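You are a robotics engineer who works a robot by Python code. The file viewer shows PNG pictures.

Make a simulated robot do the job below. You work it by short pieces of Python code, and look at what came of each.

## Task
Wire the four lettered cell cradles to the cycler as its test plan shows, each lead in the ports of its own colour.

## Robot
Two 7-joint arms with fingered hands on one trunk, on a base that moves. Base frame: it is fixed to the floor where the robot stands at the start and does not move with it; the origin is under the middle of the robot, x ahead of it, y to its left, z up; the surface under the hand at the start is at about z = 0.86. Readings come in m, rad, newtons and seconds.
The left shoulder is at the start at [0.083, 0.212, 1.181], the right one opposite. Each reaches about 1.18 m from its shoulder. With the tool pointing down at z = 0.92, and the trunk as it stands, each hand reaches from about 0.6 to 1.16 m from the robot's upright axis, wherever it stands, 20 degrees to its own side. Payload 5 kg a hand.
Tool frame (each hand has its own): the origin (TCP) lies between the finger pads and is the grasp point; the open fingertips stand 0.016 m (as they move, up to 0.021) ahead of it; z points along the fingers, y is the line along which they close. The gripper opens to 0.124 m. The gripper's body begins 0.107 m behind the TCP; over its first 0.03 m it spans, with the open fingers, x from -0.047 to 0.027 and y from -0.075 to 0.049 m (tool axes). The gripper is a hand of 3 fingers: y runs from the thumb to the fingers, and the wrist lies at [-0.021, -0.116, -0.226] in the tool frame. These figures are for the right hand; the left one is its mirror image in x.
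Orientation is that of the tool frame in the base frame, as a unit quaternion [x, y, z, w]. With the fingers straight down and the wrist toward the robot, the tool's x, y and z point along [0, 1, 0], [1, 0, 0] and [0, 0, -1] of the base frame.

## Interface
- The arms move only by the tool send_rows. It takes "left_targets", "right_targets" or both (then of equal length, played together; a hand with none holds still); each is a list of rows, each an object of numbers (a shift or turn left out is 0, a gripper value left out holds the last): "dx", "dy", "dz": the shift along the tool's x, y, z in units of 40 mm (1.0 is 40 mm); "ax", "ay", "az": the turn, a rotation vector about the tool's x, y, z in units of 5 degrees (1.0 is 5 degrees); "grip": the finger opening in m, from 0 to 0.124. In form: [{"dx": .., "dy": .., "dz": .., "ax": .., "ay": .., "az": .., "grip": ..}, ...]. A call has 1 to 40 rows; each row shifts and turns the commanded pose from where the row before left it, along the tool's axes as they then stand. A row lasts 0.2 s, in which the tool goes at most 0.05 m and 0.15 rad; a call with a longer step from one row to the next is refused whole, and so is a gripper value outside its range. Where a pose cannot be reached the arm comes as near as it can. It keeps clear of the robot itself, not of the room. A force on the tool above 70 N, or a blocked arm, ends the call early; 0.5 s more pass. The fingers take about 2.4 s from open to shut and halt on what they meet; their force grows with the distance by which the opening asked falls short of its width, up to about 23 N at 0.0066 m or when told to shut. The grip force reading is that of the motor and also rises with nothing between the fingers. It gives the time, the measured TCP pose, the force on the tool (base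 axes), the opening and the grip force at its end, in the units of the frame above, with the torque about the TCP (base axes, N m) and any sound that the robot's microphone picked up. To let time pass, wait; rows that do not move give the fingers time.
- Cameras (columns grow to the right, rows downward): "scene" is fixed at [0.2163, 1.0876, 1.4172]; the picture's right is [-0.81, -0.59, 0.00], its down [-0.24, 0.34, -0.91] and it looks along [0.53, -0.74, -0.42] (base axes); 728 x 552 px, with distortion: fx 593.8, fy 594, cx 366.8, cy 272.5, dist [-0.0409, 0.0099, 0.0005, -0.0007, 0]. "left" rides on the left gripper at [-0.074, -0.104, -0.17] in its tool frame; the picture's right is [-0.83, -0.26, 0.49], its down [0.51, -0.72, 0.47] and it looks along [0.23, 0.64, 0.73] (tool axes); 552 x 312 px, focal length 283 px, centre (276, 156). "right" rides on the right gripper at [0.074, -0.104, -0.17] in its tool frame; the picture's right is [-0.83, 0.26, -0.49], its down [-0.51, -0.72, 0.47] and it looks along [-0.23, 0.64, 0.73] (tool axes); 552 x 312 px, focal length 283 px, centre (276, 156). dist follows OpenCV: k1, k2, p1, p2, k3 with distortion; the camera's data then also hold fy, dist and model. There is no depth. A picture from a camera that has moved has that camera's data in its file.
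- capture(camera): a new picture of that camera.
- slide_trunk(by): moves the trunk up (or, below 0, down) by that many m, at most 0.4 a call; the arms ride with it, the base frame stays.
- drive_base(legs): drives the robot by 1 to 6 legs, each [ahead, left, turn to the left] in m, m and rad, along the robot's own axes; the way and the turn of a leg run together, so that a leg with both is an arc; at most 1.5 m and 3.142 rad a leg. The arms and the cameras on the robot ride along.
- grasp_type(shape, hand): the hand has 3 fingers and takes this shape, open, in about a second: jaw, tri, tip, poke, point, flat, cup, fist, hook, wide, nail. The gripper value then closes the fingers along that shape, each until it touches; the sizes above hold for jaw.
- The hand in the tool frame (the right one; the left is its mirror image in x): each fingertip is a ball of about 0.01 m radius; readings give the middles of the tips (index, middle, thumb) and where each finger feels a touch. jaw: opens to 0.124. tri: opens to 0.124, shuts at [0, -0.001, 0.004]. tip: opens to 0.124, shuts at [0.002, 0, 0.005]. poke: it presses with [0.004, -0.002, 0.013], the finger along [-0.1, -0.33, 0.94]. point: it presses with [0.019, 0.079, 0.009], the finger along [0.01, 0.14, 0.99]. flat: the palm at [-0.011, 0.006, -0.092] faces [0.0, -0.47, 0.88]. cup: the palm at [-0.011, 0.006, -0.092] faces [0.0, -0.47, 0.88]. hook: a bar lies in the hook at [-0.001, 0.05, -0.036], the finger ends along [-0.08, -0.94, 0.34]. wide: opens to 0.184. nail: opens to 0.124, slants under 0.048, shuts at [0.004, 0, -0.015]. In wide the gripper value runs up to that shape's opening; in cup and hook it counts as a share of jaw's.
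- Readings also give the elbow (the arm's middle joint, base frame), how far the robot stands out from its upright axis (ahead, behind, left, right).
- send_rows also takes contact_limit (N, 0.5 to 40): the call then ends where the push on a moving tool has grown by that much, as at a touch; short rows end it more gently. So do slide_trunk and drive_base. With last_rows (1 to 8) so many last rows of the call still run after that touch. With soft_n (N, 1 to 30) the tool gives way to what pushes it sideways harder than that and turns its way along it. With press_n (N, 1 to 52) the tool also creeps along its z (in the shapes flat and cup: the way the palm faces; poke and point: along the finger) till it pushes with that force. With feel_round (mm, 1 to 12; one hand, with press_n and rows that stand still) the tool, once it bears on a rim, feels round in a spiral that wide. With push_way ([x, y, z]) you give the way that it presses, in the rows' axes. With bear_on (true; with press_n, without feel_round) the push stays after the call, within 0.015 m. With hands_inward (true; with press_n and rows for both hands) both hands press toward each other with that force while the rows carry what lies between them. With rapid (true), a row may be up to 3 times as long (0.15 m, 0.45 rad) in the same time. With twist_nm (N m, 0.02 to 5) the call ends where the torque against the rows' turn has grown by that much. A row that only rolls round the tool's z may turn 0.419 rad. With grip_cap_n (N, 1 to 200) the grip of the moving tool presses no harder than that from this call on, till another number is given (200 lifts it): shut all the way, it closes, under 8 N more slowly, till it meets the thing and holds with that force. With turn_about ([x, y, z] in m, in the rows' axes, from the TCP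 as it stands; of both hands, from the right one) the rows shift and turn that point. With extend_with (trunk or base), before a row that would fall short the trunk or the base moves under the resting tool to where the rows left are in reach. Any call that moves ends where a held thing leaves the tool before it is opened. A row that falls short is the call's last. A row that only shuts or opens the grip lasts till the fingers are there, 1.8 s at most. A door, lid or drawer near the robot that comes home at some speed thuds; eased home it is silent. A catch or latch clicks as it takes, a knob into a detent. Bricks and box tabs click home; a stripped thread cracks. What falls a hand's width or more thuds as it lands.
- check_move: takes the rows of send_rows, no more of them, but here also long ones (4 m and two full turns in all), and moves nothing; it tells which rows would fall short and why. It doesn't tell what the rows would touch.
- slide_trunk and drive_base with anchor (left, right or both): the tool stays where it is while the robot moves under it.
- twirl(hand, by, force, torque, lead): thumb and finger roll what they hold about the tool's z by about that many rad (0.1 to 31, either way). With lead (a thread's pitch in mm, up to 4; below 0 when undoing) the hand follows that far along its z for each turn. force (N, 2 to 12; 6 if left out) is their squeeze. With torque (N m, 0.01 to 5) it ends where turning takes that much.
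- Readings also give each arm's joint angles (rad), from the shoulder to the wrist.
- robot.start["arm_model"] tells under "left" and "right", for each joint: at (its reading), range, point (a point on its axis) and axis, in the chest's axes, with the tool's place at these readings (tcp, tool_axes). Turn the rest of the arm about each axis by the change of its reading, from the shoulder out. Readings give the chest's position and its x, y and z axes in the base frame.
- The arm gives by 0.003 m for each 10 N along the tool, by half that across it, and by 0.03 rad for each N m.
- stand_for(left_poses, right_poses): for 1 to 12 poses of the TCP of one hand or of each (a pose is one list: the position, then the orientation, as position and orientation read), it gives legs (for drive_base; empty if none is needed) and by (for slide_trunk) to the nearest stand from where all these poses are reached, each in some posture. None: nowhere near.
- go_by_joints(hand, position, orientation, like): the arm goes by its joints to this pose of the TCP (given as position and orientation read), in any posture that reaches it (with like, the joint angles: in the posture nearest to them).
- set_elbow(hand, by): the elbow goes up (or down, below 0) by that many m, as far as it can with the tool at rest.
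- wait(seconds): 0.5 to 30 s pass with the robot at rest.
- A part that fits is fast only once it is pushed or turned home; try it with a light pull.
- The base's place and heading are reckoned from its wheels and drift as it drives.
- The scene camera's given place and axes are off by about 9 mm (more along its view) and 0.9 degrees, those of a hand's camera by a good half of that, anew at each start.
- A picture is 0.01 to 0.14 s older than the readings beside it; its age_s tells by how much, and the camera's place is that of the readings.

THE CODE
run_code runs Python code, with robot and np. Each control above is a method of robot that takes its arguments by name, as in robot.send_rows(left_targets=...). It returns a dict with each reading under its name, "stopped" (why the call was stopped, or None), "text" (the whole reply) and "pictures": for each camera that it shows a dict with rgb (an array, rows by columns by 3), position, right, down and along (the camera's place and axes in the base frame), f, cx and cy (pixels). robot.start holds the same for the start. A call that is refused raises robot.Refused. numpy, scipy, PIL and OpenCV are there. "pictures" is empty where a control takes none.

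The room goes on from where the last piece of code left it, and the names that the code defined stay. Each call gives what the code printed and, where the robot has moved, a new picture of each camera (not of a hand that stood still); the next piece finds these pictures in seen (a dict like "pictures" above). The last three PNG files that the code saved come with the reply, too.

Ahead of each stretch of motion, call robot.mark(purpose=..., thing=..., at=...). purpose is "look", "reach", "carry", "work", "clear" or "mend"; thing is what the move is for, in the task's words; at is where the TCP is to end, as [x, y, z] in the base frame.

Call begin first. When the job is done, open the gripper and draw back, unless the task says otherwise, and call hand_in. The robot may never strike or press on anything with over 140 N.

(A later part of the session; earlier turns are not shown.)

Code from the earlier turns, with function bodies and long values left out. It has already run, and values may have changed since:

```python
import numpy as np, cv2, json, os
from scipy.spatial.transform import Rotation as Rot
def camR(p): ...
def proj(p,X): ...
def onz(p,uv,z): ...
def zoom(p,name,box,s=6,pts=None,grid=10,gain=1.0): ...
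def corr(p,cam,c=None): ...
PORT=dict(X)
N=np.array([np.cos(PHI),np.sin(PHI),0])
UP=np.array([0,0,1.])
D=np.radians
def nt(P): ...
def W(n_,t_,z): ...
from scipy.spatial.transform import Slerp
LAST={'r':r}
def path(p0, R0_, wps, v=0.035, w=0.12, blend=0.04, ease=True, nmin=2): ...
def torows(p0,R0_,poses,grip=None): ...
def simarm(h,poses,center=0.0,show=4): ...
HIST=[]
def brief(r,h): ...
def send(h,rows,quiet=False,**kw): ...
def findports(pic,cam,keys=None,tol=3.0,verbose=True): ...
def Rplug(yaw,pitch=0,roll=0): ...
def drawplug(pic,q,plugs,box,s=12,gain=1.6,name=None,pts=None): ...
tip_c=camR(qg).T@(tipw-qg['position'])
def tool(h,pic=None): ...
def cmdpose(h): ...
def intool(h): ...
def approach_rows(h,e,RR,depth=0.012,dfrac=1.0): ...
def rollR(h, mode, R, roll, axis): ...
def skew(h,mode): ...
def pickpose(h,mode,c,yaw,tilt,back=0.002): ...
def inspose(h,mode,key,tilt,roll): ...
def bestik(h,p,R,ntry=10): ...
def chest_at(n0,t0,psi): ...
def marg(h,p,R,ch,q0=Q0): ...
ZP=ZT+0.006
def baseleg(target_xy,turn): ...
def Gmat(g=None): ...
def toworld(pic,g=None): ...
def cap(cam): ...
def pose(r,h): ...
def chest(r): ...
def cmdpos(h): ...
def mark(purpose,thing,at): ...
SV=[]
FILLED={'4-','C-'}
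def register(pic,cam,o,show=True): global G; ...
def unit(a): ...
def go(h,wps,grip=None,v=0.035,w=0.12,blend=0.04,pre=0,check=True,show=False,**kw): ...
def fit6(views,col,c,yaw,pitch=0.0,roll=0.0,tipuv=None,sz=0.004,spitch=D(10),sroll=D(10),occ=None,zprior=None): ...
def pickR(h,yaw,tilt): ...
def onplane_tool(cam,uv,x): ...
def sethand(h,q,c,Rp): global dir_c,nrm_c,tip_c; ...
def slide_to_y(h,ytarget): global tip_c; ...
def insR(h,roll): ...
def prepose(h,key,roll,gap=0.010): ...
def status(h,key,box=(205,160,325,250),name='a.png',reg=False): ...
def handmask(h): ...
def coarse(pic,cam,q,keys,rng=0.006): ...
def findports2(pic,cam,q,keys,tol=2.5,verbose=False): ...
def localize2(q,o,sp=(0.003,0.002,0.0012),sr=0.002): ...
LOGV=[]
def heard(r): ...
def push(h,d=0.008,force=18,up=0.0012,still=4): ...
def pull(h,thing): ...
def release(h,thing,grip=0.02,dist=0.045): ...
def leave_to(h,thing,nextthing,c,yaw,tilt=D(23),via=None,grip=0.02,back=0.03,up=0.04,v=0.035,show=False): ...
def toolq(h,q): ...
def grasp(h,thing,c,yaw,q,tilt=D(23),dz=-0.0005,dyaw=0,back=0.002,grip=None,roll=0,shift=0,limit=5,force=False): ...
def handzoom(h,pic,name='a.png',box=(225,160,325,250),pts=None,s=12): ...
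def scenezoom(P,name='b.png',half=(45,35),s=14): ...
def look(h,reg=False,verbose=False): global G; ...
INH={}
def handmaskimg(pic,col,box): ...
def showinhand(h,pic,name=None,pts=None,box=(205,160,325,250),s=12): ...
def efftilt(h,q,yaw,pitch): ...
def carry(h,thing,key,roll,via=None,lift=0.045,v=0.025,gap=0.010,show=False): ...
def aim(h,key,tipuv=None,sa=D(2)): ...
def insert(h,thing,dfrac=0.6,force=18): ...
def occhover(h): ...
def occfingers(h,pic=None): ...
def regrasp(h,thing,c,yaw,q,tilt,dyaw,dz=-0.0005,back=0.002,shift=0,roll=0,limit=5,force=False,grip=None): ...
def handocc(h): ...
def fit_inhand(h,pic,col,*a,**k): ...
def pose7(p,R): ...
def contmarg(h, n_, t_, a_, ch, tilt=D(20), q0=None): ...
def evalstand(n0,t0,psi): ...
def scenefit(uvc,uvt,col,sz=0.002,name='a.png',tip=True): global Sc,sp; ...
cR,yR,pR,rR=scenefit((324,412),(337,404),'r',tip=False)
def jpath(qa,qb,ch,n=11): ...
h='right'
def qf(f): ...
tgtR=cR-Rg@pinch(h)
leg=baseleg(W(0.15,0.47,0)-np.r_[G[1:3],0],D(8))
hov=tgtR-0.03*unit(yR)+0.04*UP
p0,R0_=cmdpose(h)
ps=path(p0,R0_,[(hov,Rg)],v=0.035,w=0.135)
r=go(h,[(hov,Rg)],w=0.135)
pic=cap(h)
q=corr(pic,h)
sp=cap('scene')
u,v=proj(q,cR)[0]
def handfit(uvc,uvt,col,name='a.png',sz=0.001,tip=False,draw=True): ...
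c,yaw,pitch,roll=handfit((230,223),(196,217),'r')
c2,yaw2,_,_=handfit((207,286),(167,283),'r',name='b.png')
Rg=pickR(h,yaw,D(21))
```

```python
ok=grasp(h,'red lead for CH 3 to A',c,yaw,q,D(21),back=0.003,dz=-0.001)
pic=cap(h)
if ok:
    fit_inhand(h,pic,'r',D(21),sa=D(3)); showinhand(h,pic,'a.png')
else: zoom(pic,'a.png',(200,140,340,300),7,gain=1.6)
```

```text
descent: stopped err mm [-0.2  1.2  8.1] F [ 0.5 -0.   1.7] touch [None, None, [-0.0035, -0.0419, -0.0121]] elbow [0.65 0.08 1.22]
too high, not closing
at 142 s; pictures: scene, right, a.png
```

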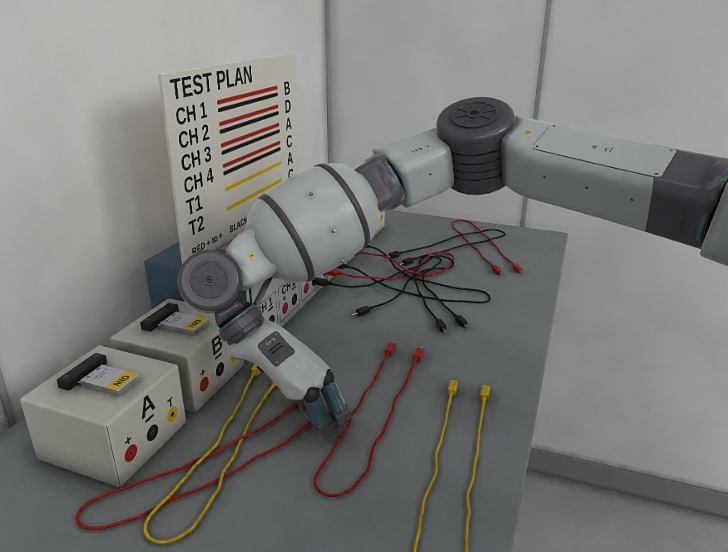

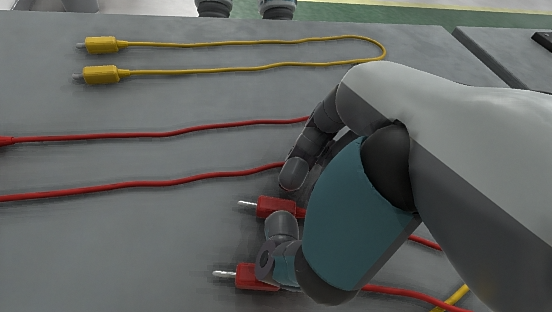

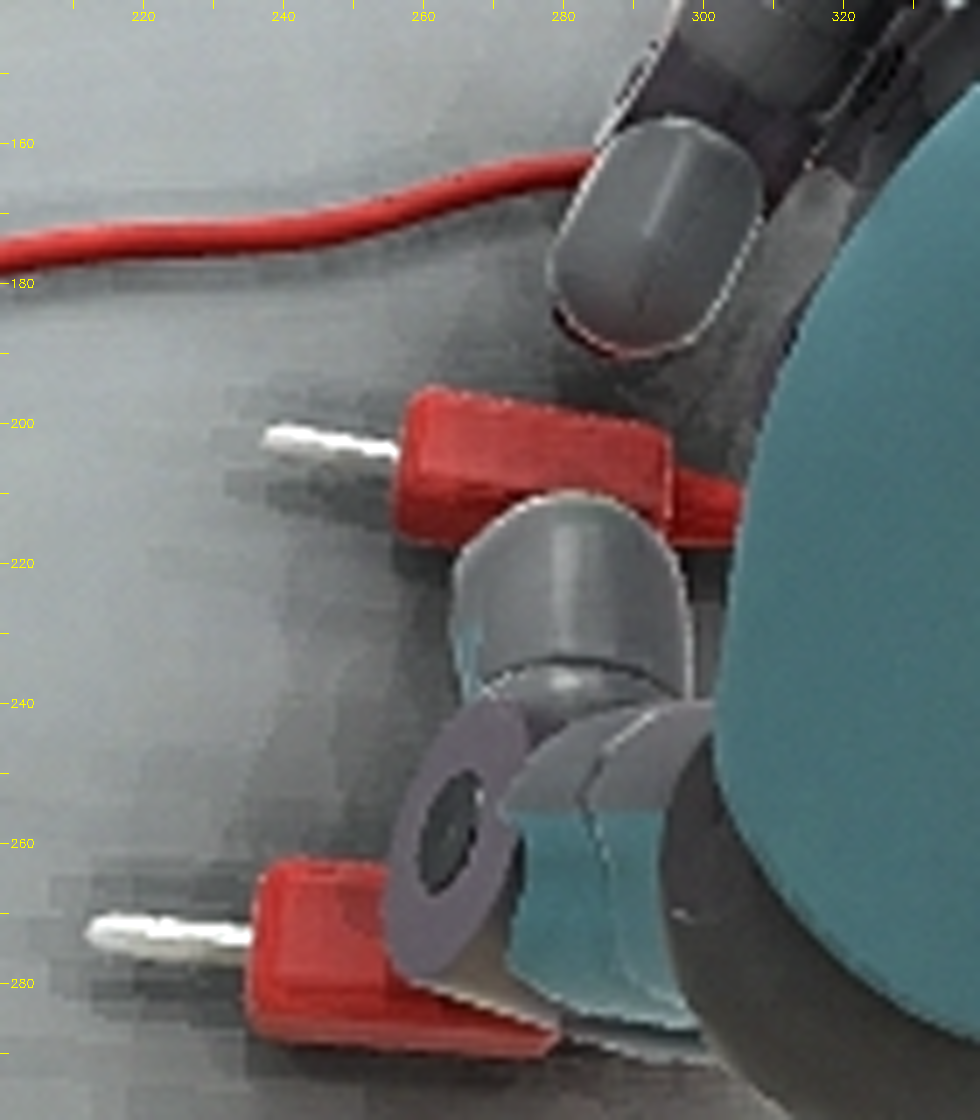

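```python
q=corr(pic,h)
c,yaw,pitch,roll=handfit((276,207),(237,202),'r',name='b.png')
ok=regrasp(h,'red lead for CH 3 to A',c,yaw,q,D(21),D(18),back=0.003,dz=-0.001,shift=0.002)
pic=cap(h)
if ok:
    fit_inhand(h,pic,'r',D(21),sa=D(3),sb=0.15); showinhand(h,pic,'a.png')
else: zoom(pic,'a.png',(200,140,340,300),7,gain=1.6)
```

```text
plug ntz [0.8032 0.3452 0.8687] h mm 7.5 yaw/pitch/roll [-108.8   -0.2    3.6] tip h 7.4 cost 3.9
descent: None err mm [1.2 0.  1. ] F [-0.4  1.1  1.8] touch [None, None, [0.0005, -0.0489, -0.0131]]
closed: w 0.0079 gf 6.1 F [0.1 0.4 1. ] touch [[0.0061, 0.0062, -0.0134], None, [0.0018, -0.0078, -0.0155]] tips [[0.0058, 0.0134, -0.0139], [-0.0123, -0.0046, -0.0667], [0.0021, -0.0157, -0.0164]]
in hand: centre [  6.4  -2.8 -13.6] tip [32.5 -4.1 -4.5] tilt/skew/roll [19.3 -2.6 -2.5] tip px [243.6 191.7] cost 5.0
at 146 s; pictures: scene, right, b.png, a.png
```

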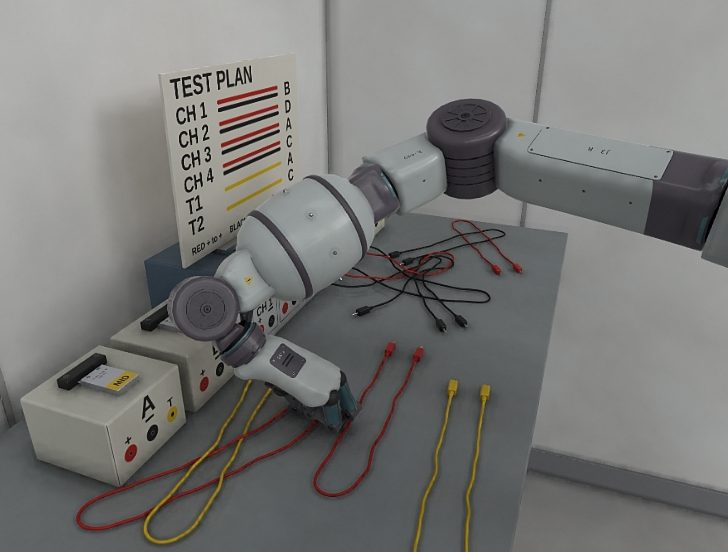

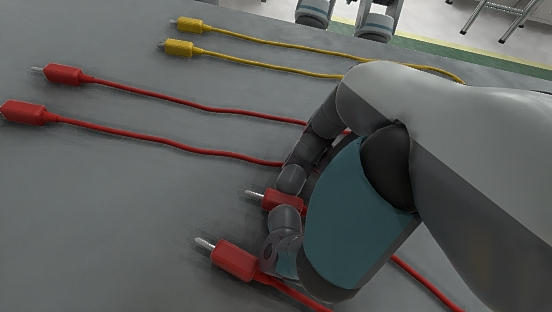

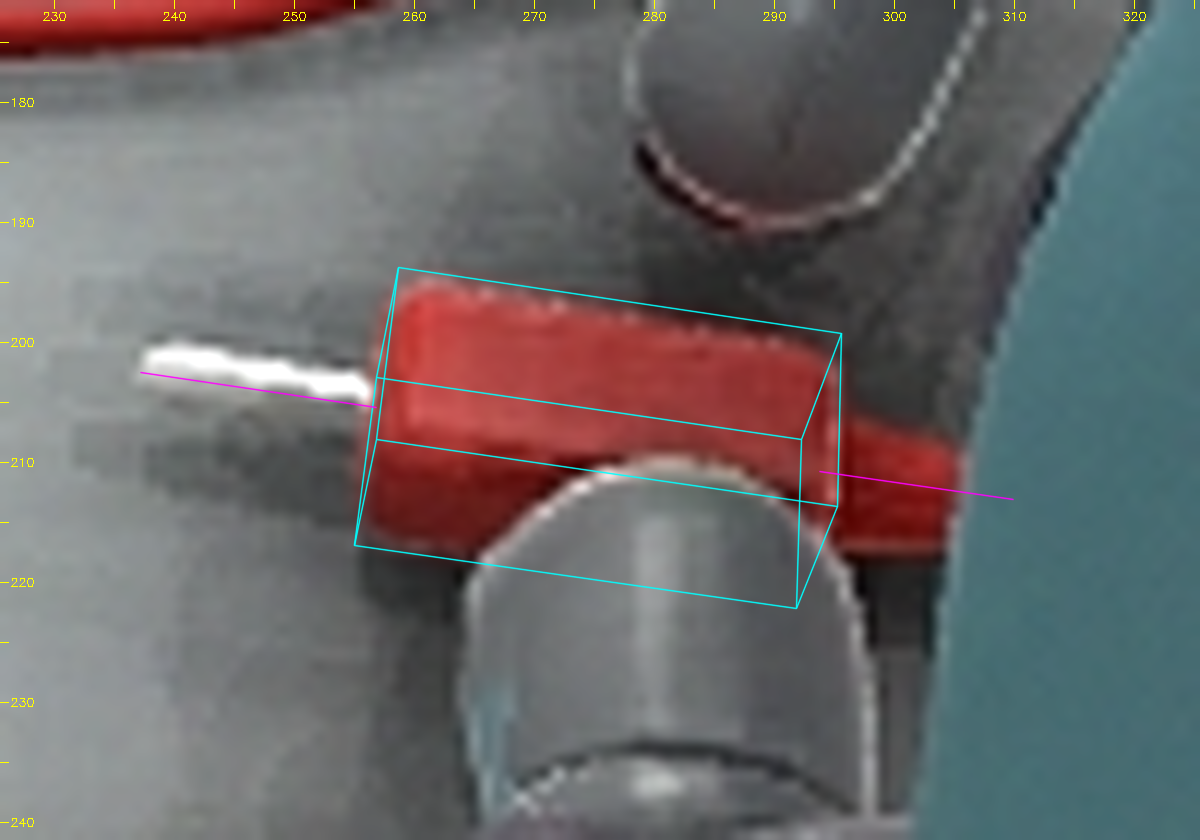

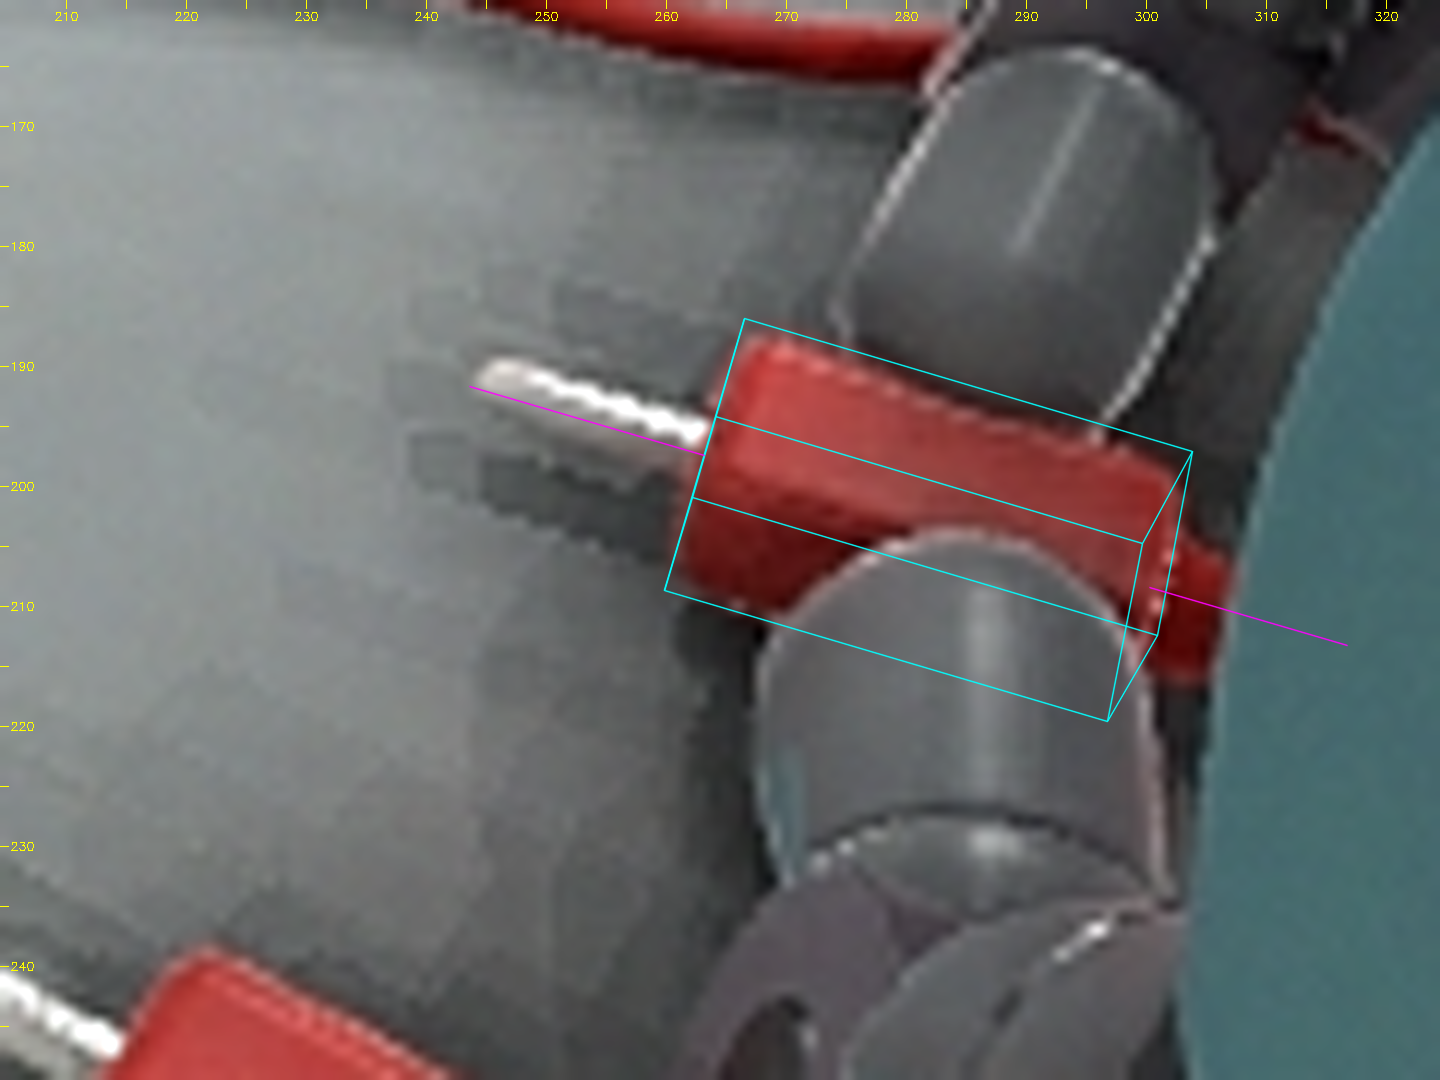

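```python
def carry(h,thing,key,roll,via=None,lift=0.045,v=0.025,gap=0.010,show=False,short=False,f0=0.04):
    pre,Ri=prepose(h,key,roll,gap); p0,R0_=cmdpose(h)
    Rmid=Slerp([0,1],Rot.from_matrix([R0_,Ri])); vs=[(p,Rmid(f).as_matrix() if np.isscalar(f) else f) for p,f in (via or [])]
    wps=[(p0+lift*UP,Rmid(f0).as_matrix())]+vs
    wps+=[(pre-0.04*N+0.025*UP,Ri)] if short else [(pre-0.03*N+0.035*UP,Rmid(0.95).as_matrix()),(pre-0.011*N+0.003*UP,Ri),(pre,Ri)]
    ps=path(p0,R0_,wps,v=v,w=0.135,blend=0.025); rows=torows(p0,R0_,ps)
    tx=robot.check_move(**{h+'_targets':rows})['text']
    if not tx.startswith('every'): print(tx); raise RuntimeError('reach')
    if show: simarm(h,ps,0.01)
    mark('carry',thing,pre+(gap+0.014)*N)
    return send(h,rows,grip_cap_n=200)
r=carry(h,'red lead plug to A plus','A+',D(10),via=[(W(0.84,0.48,0.935),0.6)],short=True)
pic=cap(h); q=corr(pic,h)
zoom(pic,'a.png',(100,20,400,260),5,gain=1.4,pts=proj(q,np.array([PORT[k] for k in ('A+','A-','AT','B+','B-','BT','1+','1-','T1')])))
```

```text
t 149.8 stop: None | ntz [0.9008 0.5475 0.9062] F ntz [-0.1 -0.4 -0.7] M [0.0, 0.02, 0.0] w 0.0059 gf 9.9
   q [2.349, 0.016, -1.963, 1.525, -1.649, 1.648, -0.012] elbow [0.67 0.23 1.28] tips [[0.0061, 0.0118, -0.0149], [-0.0117, -0.0014, -0.0706], [0.003, -0.0153, -0.0165]]
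   > right_touch: [[0.0039, 0.0059, -0.0115], -, [0.0016, -0.0071, -0.0139]]
   > right joints allow a turn about the tool's z of: [3.142, -3.665]
at 150 s; pictures: scene, right, a.png
```

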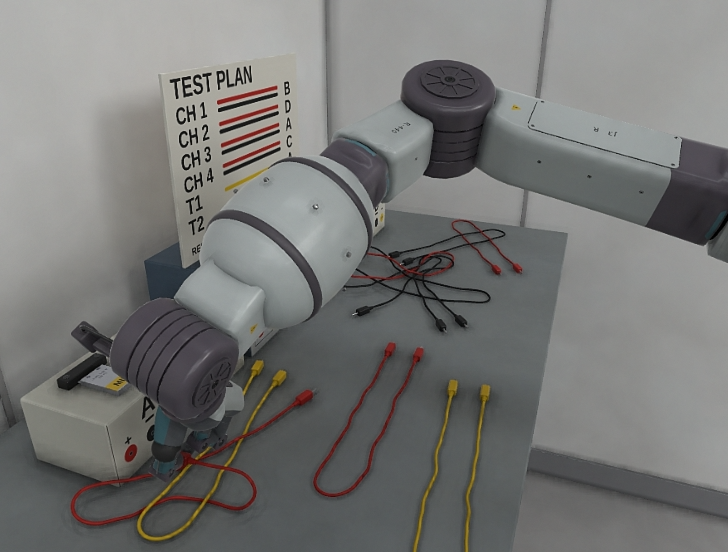

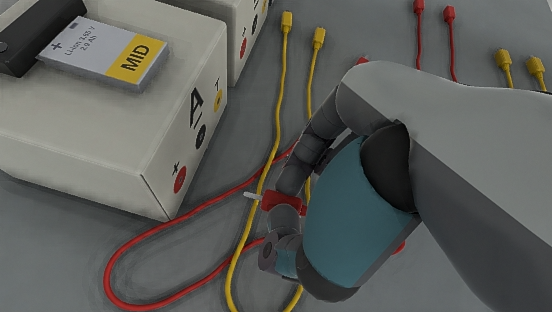

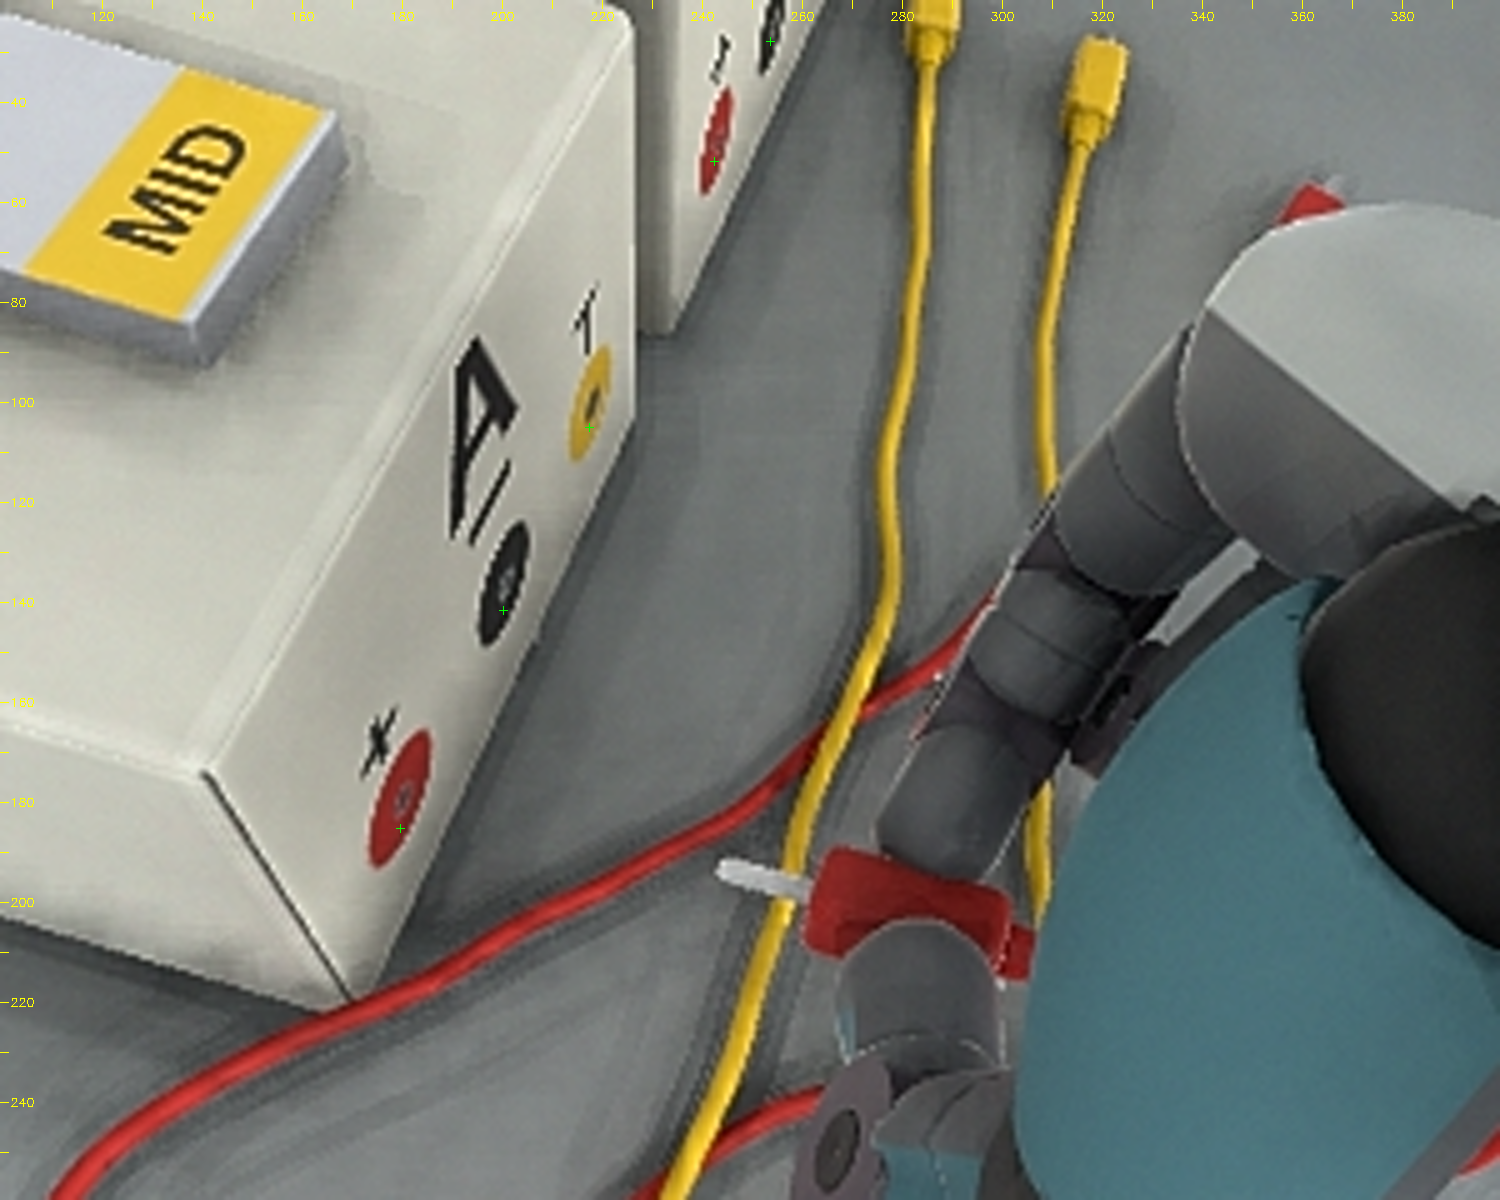

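```python
SV.clear()
pic=register(pic,h,{'A+':np.array([179.5,179.3]),'A-':np.array([200.3,136.3]),'AT':np.array([217.6,100]),'B+':np.array([242.8,47.7])})
o=findports(pic,h); SV.clear(); pic=register(pic,h,o)
pic,q=look(h)
I=INH[h]; fit_inhand(h,pic,'r',I['x'][3]*50,sa=D(2),b0=I['x'][4]*50,sb=0.06,start=I['x']); showinhand(h,pic,'b.png')
def to_pre(h,thing,key,roll,q,gap=0.010):
    pre,Ri=prepose(h,key,roll,gap); p0,R0_=toolq(h,q)
    ps=path(p0,R0_,[(pre-0.011*N+0.003*UP,Ri),(pre,Ri)],v=0.015,w=0.1,blend=0.012)
    mark('carry',thing,pre+(gap+0.014)*N)
    return send(h,torows(p0,R0_,ps))
to_pre(h,'red lead plug to A plus','A+',D(10),q)
pic,q,e=aim(h,'A+')
```

```text
G mrad/mm [10.6  5.6  3.  -1.8] cost 2.0 views 1
   A+ [ 0.2 -0.2] [ 8.3 29. ] [ 8.3 28.8] True
   A- [ 0.15 -0.2 ] [ 7.1 26. ] [ 7.1 25.8] True
   AT [-0.02  0.11] [ 5.7 23.9] [ 5.9 24. ] True
   B+ [-0.08  0.16] [ 4.1 21.3] [ 4.3 21.9] True
   B- [-0.05  0.05] [ 3.7 20.7] [ 3.7 21.1] True
G mrad/mm [10.3  5.2  3.6 -0.9] cost 0.9 views 1
ports ['A+', 'A-', 'AT', 'B+', 'B-'] cam corr ntz [ 0.  -0.  -0.3] rot [ 0.3  0.  -0. ] rms 0.06
in hand: centre [  6.4  -2.8 -12.2] tip [32.6 -4.6 -3.3] tilt/skew/roll [18.8 -3.7 -3.1] tip px [242.6 192.8] cost 1.4
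t 151.5 stop: None | ntz [0.9396 0.5472 0.8813] F ntz [ 1.2 -0.5  0. ] M [-0.01, 0.01, -0.04] w 0.0063 gf 10.5
   q [2.302, -0.007, -1.983, 1.393, -1.674, 1.616, -0.082] elbow [0.68 0.25 1.25] tips [[0.0061, 0.0118, -0.0149], [-0.0117, -0.0014, -0.0706], [0.003, -0.0157, -0.0168]]
   > right_touch: [[0.0057, 0.0064, -0.0131], -, [0.0011, -0.0064, -0.0151]]
   > right joints allow a turn about the tool's z of: [3.142, -3.665]
ports ['A-', 'AT', 'B+', 'B-'] cam corr ntz [-0.4 -0.9  0.5] rot [-0.2  0.   0. ] rms 0.32
in hand: centre [  6.3  -2.9 -12.1] tip [32.4 -5.3 -3.2] tilt/skew/roll [18.9 -5.   5.8] tip px [242.4 193.8] cost 10.2
port-tip mm [10.4  0.6 -0.4] dir [1.    0.021 0.007]
at 151 s; pictures: scene, right, b.png, a.png
```

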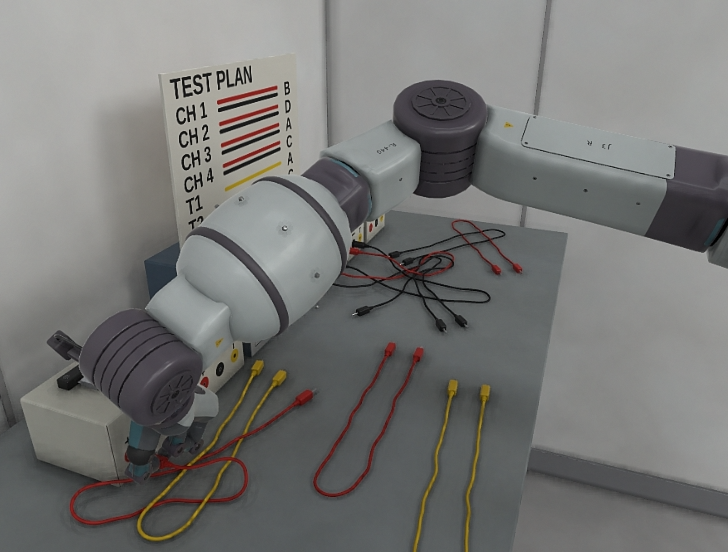

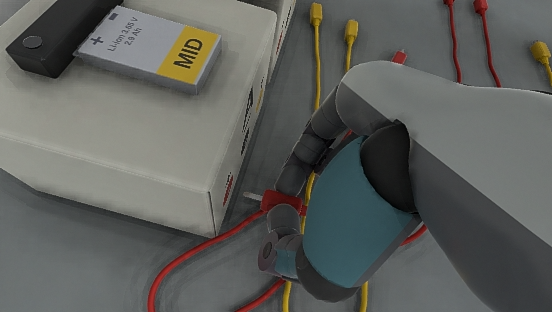

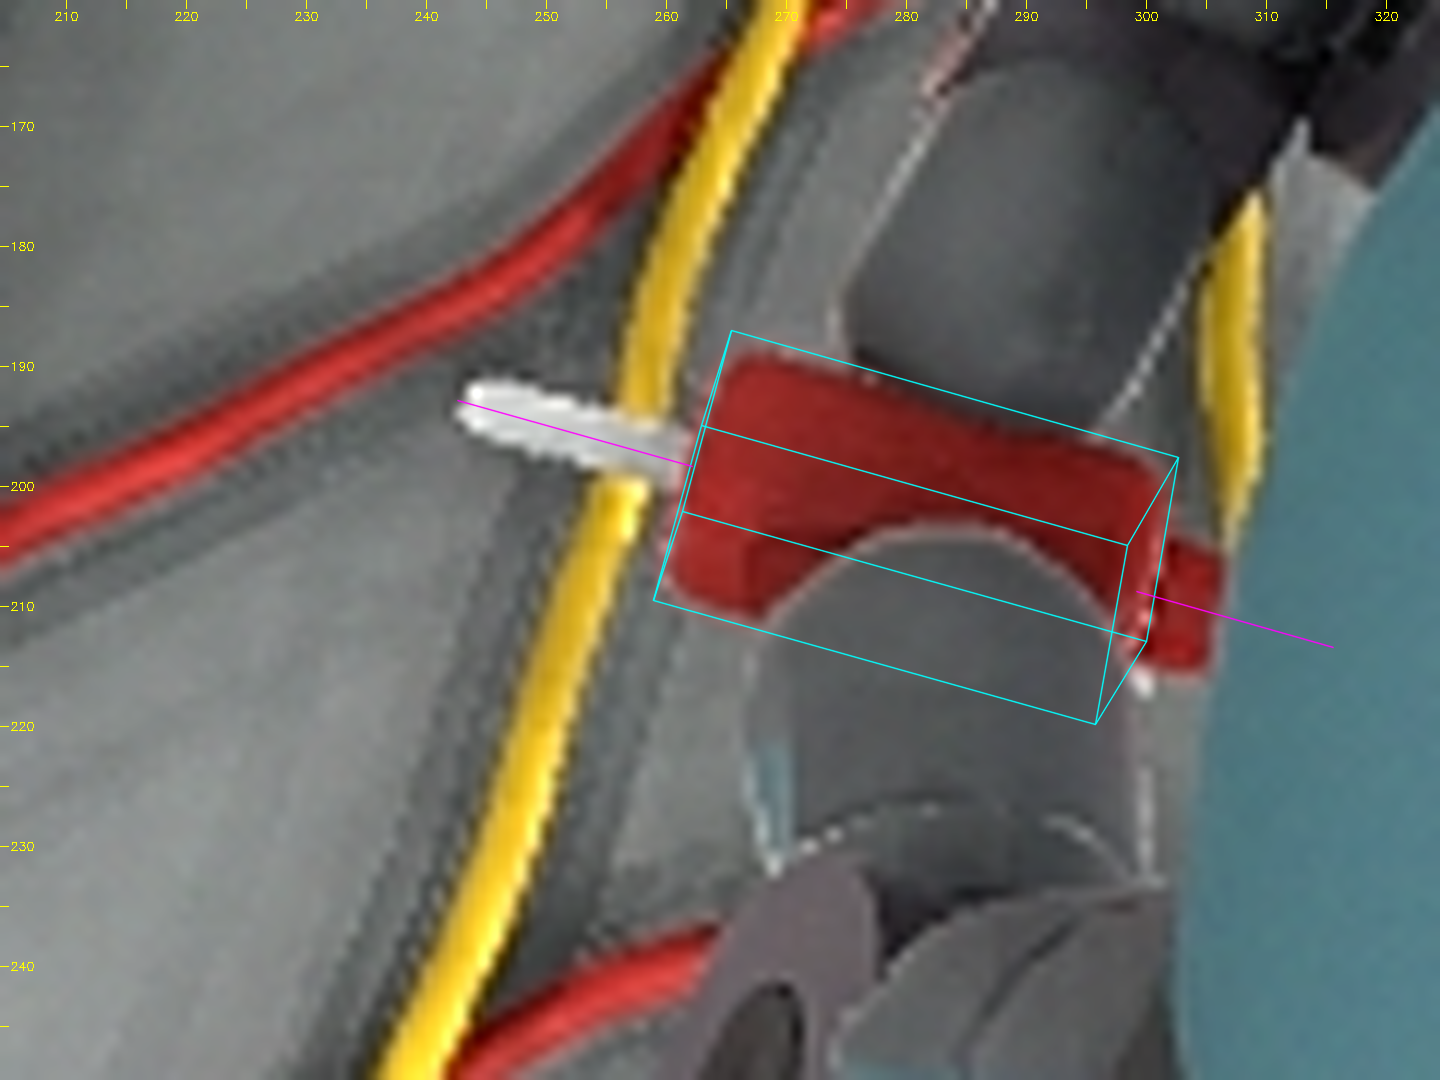

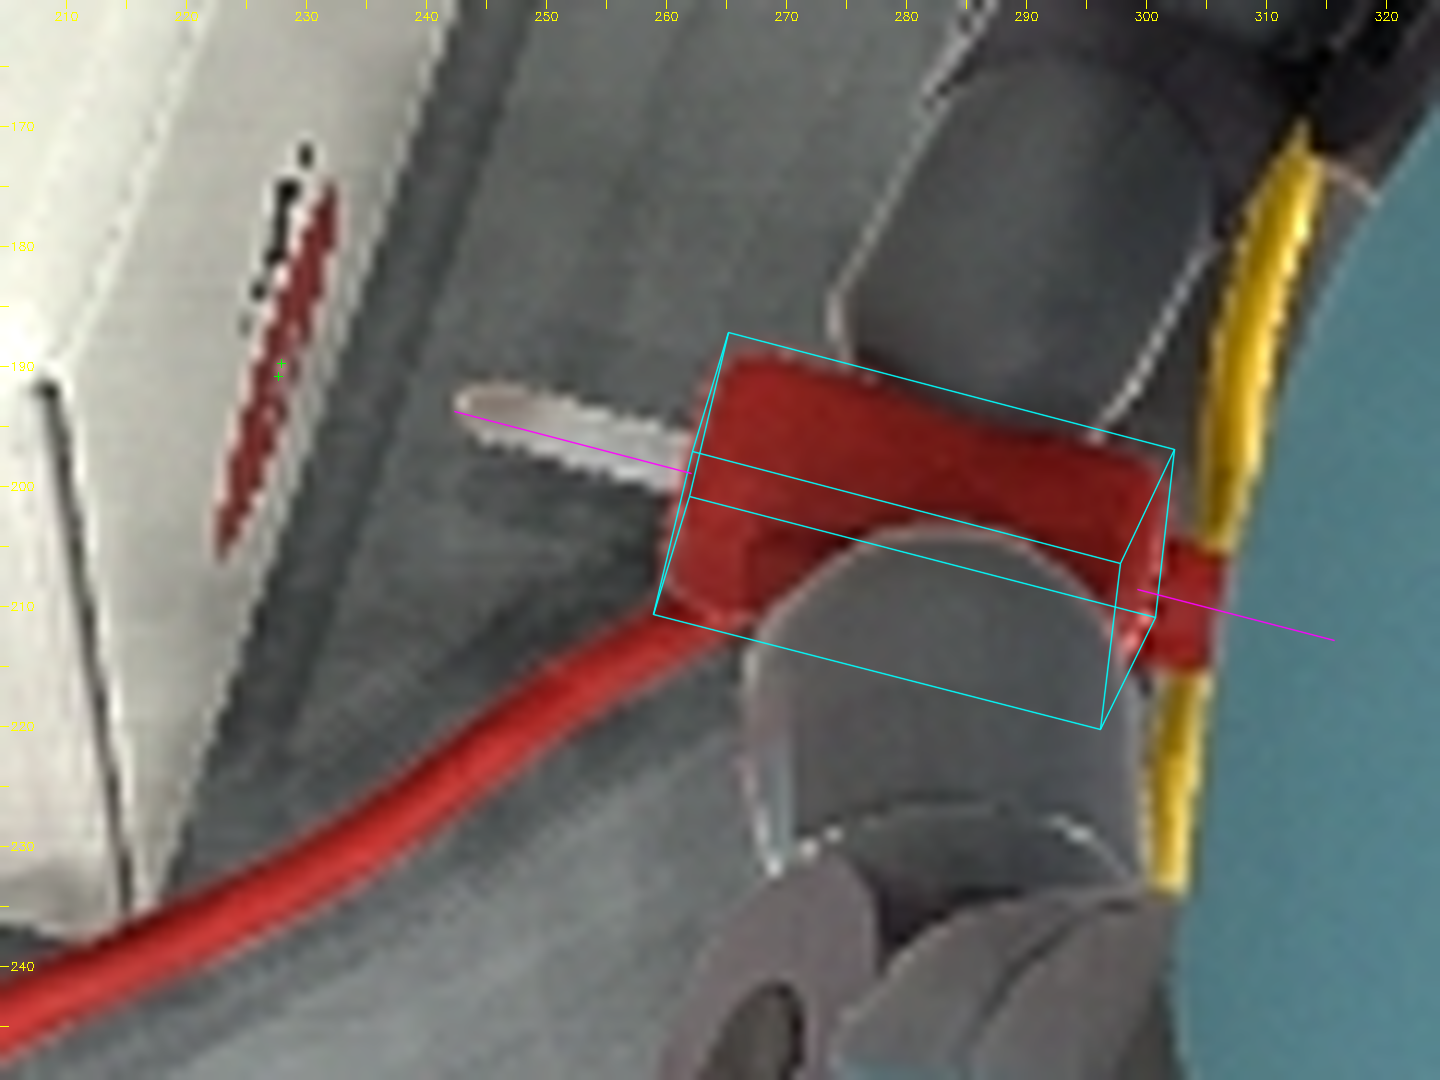

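```python
def insert(h,thing,dfrac=0.6,force=19,extra=0.002):
    key,e,(pp,RR)=LAST['aim']; tip_t,_=intool(h)
    rows,R1=approach_rows(h,e,RR,0.009,dfrac)
    ca=cmdpos(h); pa,Ra=tool(h); t0=pa+Ra@tip_t
    mark('work',thing,pp+e+0.014*N)
    r=send(h,rows+[{}],contact_limit=4,quiet=True)
    pic,q2=look(h); vis=len(LOGV[-1][2])>0
    pb,Rb=tool(h); off=nt(pb+Rb@tip_t-t0-e)*1000; offc=nt(cmdpos(h)-ca+(R1-RR)@tip_t-e)*1000; offv=nt(q2['position']+camR(q2)@tip_c-PORT[key])*1000
    print('slide in:',r['stopped'] and 'stopped','tip past port mm: reading',off.round(1),'cmd',offc.round(1),'seen',offv.round(1) if vis else None,'F',nt(r[h+'_force']).round(1),heard(r))
    dep=offv[0] if vis else (off[0]+offc[0])/2
    handzoom(h,pic,'b.png',box=(205,160,325,250),s=8)
    if dep<3:
        print('not in'); return False
    r=push(h,d=max(0.0135-dep/1000,0.002)+extra,force=force,up=0.0006,still=3)
    if not heard(r): return False
    r=pull(h,thing); FILLED.add(key); return True
ok=insert(h,'red lead plug into A plus'); print(ok)
_=status(h,'A+')
```

```text
ports [] cam corr ntz [0. 0. 0.] rot [0. 0. 0.] rms None
slide in: stopped tip past port mm: reading [-0.3 -0.3  0.2] cmd [ 0.2 -0.4  0.3] seen None F [-1.  -0.5  0.2] []
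not in
False
ports [] cam corr ntz [0. 0. 0.] rot [0. 0. 0.] rms None
tip-port mm [-0.   0.4 -0.2] dir [ 1.     0.006 -0.001]
at 153 s; pictures: scene, right, b.png, a.png
```

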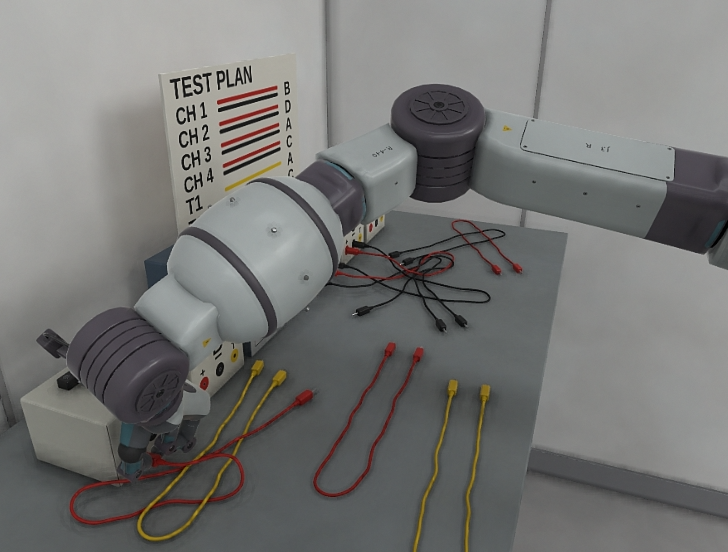

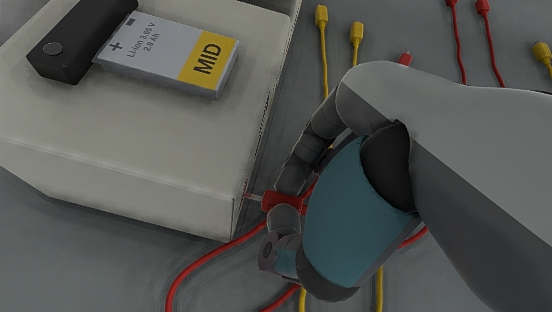

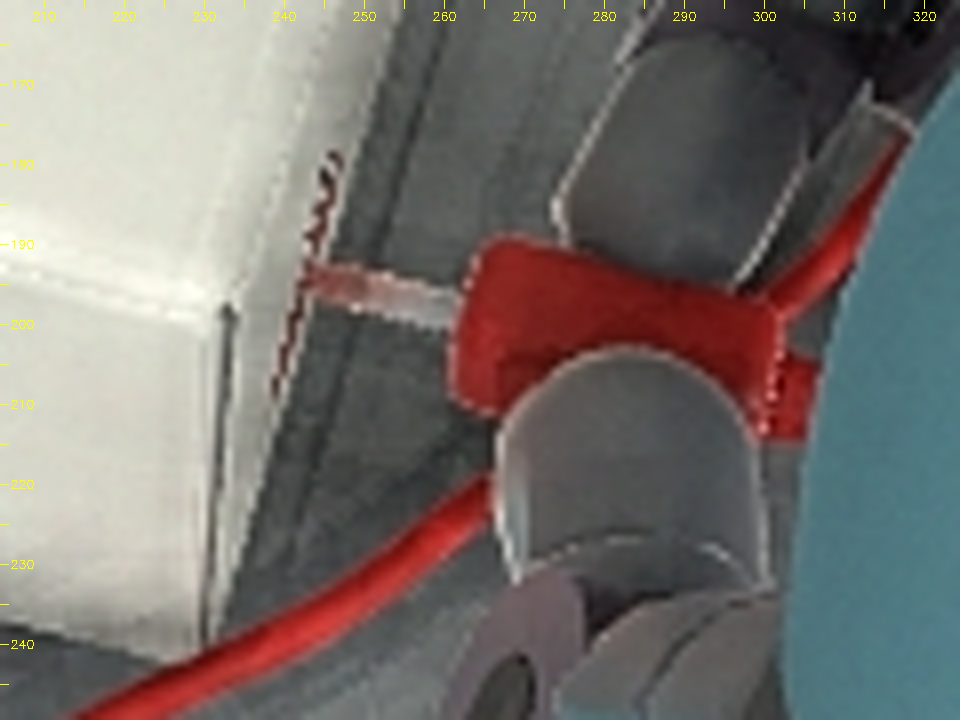

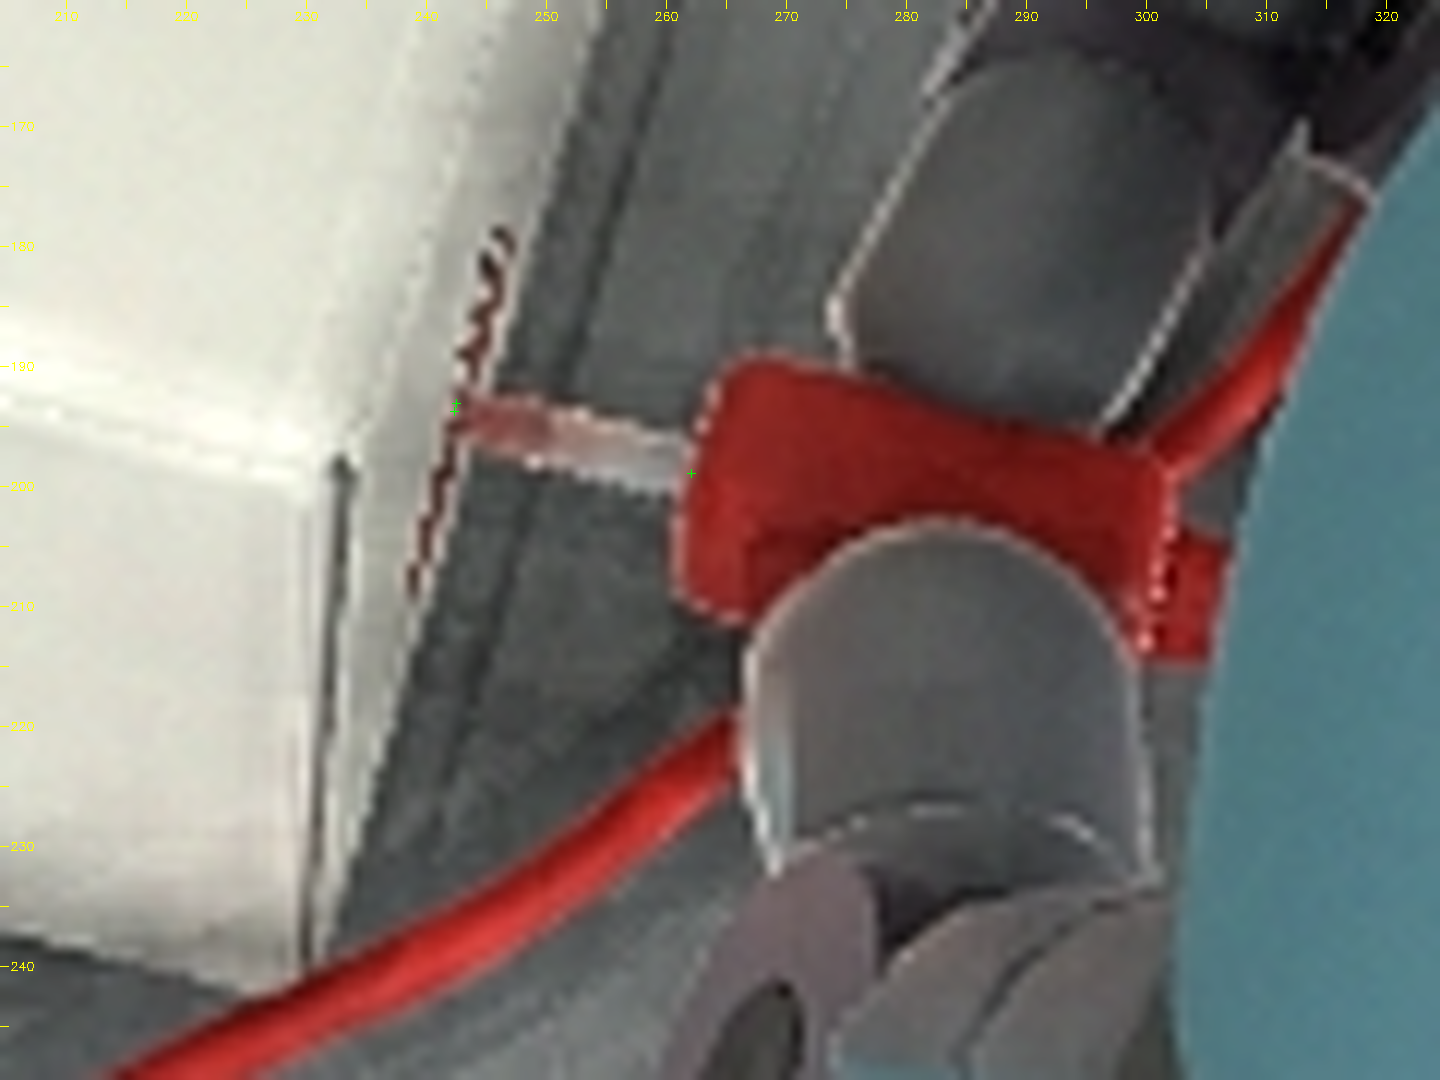

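```python
sp,Sc=scenezoom(PORT['A+'],'b.png',half=(40,35),s=14)
pic,q=look(h); tw=q['position']+camR(q)@tip_c
zoom(sp,'a.png',(110,425,180,490),16,gain=1.7,grid=5,pts=proj(Sc,np.array([PORT['A+'],tw,tw-0.014*N,tw-0.041*N])))
print(HIST[-1]['text'])
print(proj(Sc,np.array([PORT['A+'],PORT['A-'],tw,tw-0.014*N,tw-0.041*N])))
```

```text
ports [] cam corr ntz [0. 0. 0.] rot [0. 0. 0.] rms None
t: 153.3
left_position: [0.2483, 1.3026, 1.078]
left_orientation: [-0.243, 0.97, -0.003, 0.007]
left_force: [0.3, -0.8, 0.0]
left_moment: [0.01, -0.04, 0.0]
left_grip_width: 0.1237
left_grasp_force: 0.0
left_shape: jaw
left_fingertips: [[-0.0088, 0.071, 0.0041], [0.0158, 0.0708, 0.0048], [-0.0004, -0.0717, 0.0019]]
left_joint angles: [-1.15, 1.257, 1.941, 2.033, 1.089, -2.009, 1.84]
left_elbow: [-0.1463, 1.1504, 1.2088]
right_position: [0.7655, 0.7783, 0.8831]
right_orientation: [0.981, 0.079, 0.146, -0.099]
right_force: [-0.8, -0.7, 0.2]
right_moment: [0.01, 0.01, -0.01]
right_grip_width: 0.0066
right_grasp_force: 15.2
right_shape: nail
right_fingertips: [[0.0057, 0.0127, -0.0138], [-0.0117, -0.0014, -0.0706], [0.0025, -0.0154, -0.017]]
right_touch: [[0.0029, 0.0055, -0.0113], -, [0.0027, -0.0074, -0.0128]]
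right_joint angles: [2.293, -0.021, -1.983, 1.346, -1.667, 1.623, -0.106]
right_elbow: [0.5834, 0.4256, 1.2492]
right joints allow a turn about the tool's z of: [3.142, -3.665]
trunk travel left (down, up): [-0.375, 0.188]
robot x, y, heading: [0.0095, 0.4918, 0.188]
stands out: [0.826, 0.278, 0.846, 0.286]
chest position: [0.0704, 0.5017, 1.1914]
chest axes: [[0.8406, 0.1582, -0.518], [-0.1849, 0.9828, 0.0], [0.5091, 0.0957, 0.8554]]
stopped in row 7 (right hand): the force on the tool changed by as much as was asked; the commanded pose now lies on the row's line, as far along as the tool got
[[130.5047 452.7542]
 [152.099  432.4185]
 [130.3171 453.11  ]
 [139.3142 455.9469]
 [156.9985 461.5107]]
at 153 s; pictures: b.png, a.png
```

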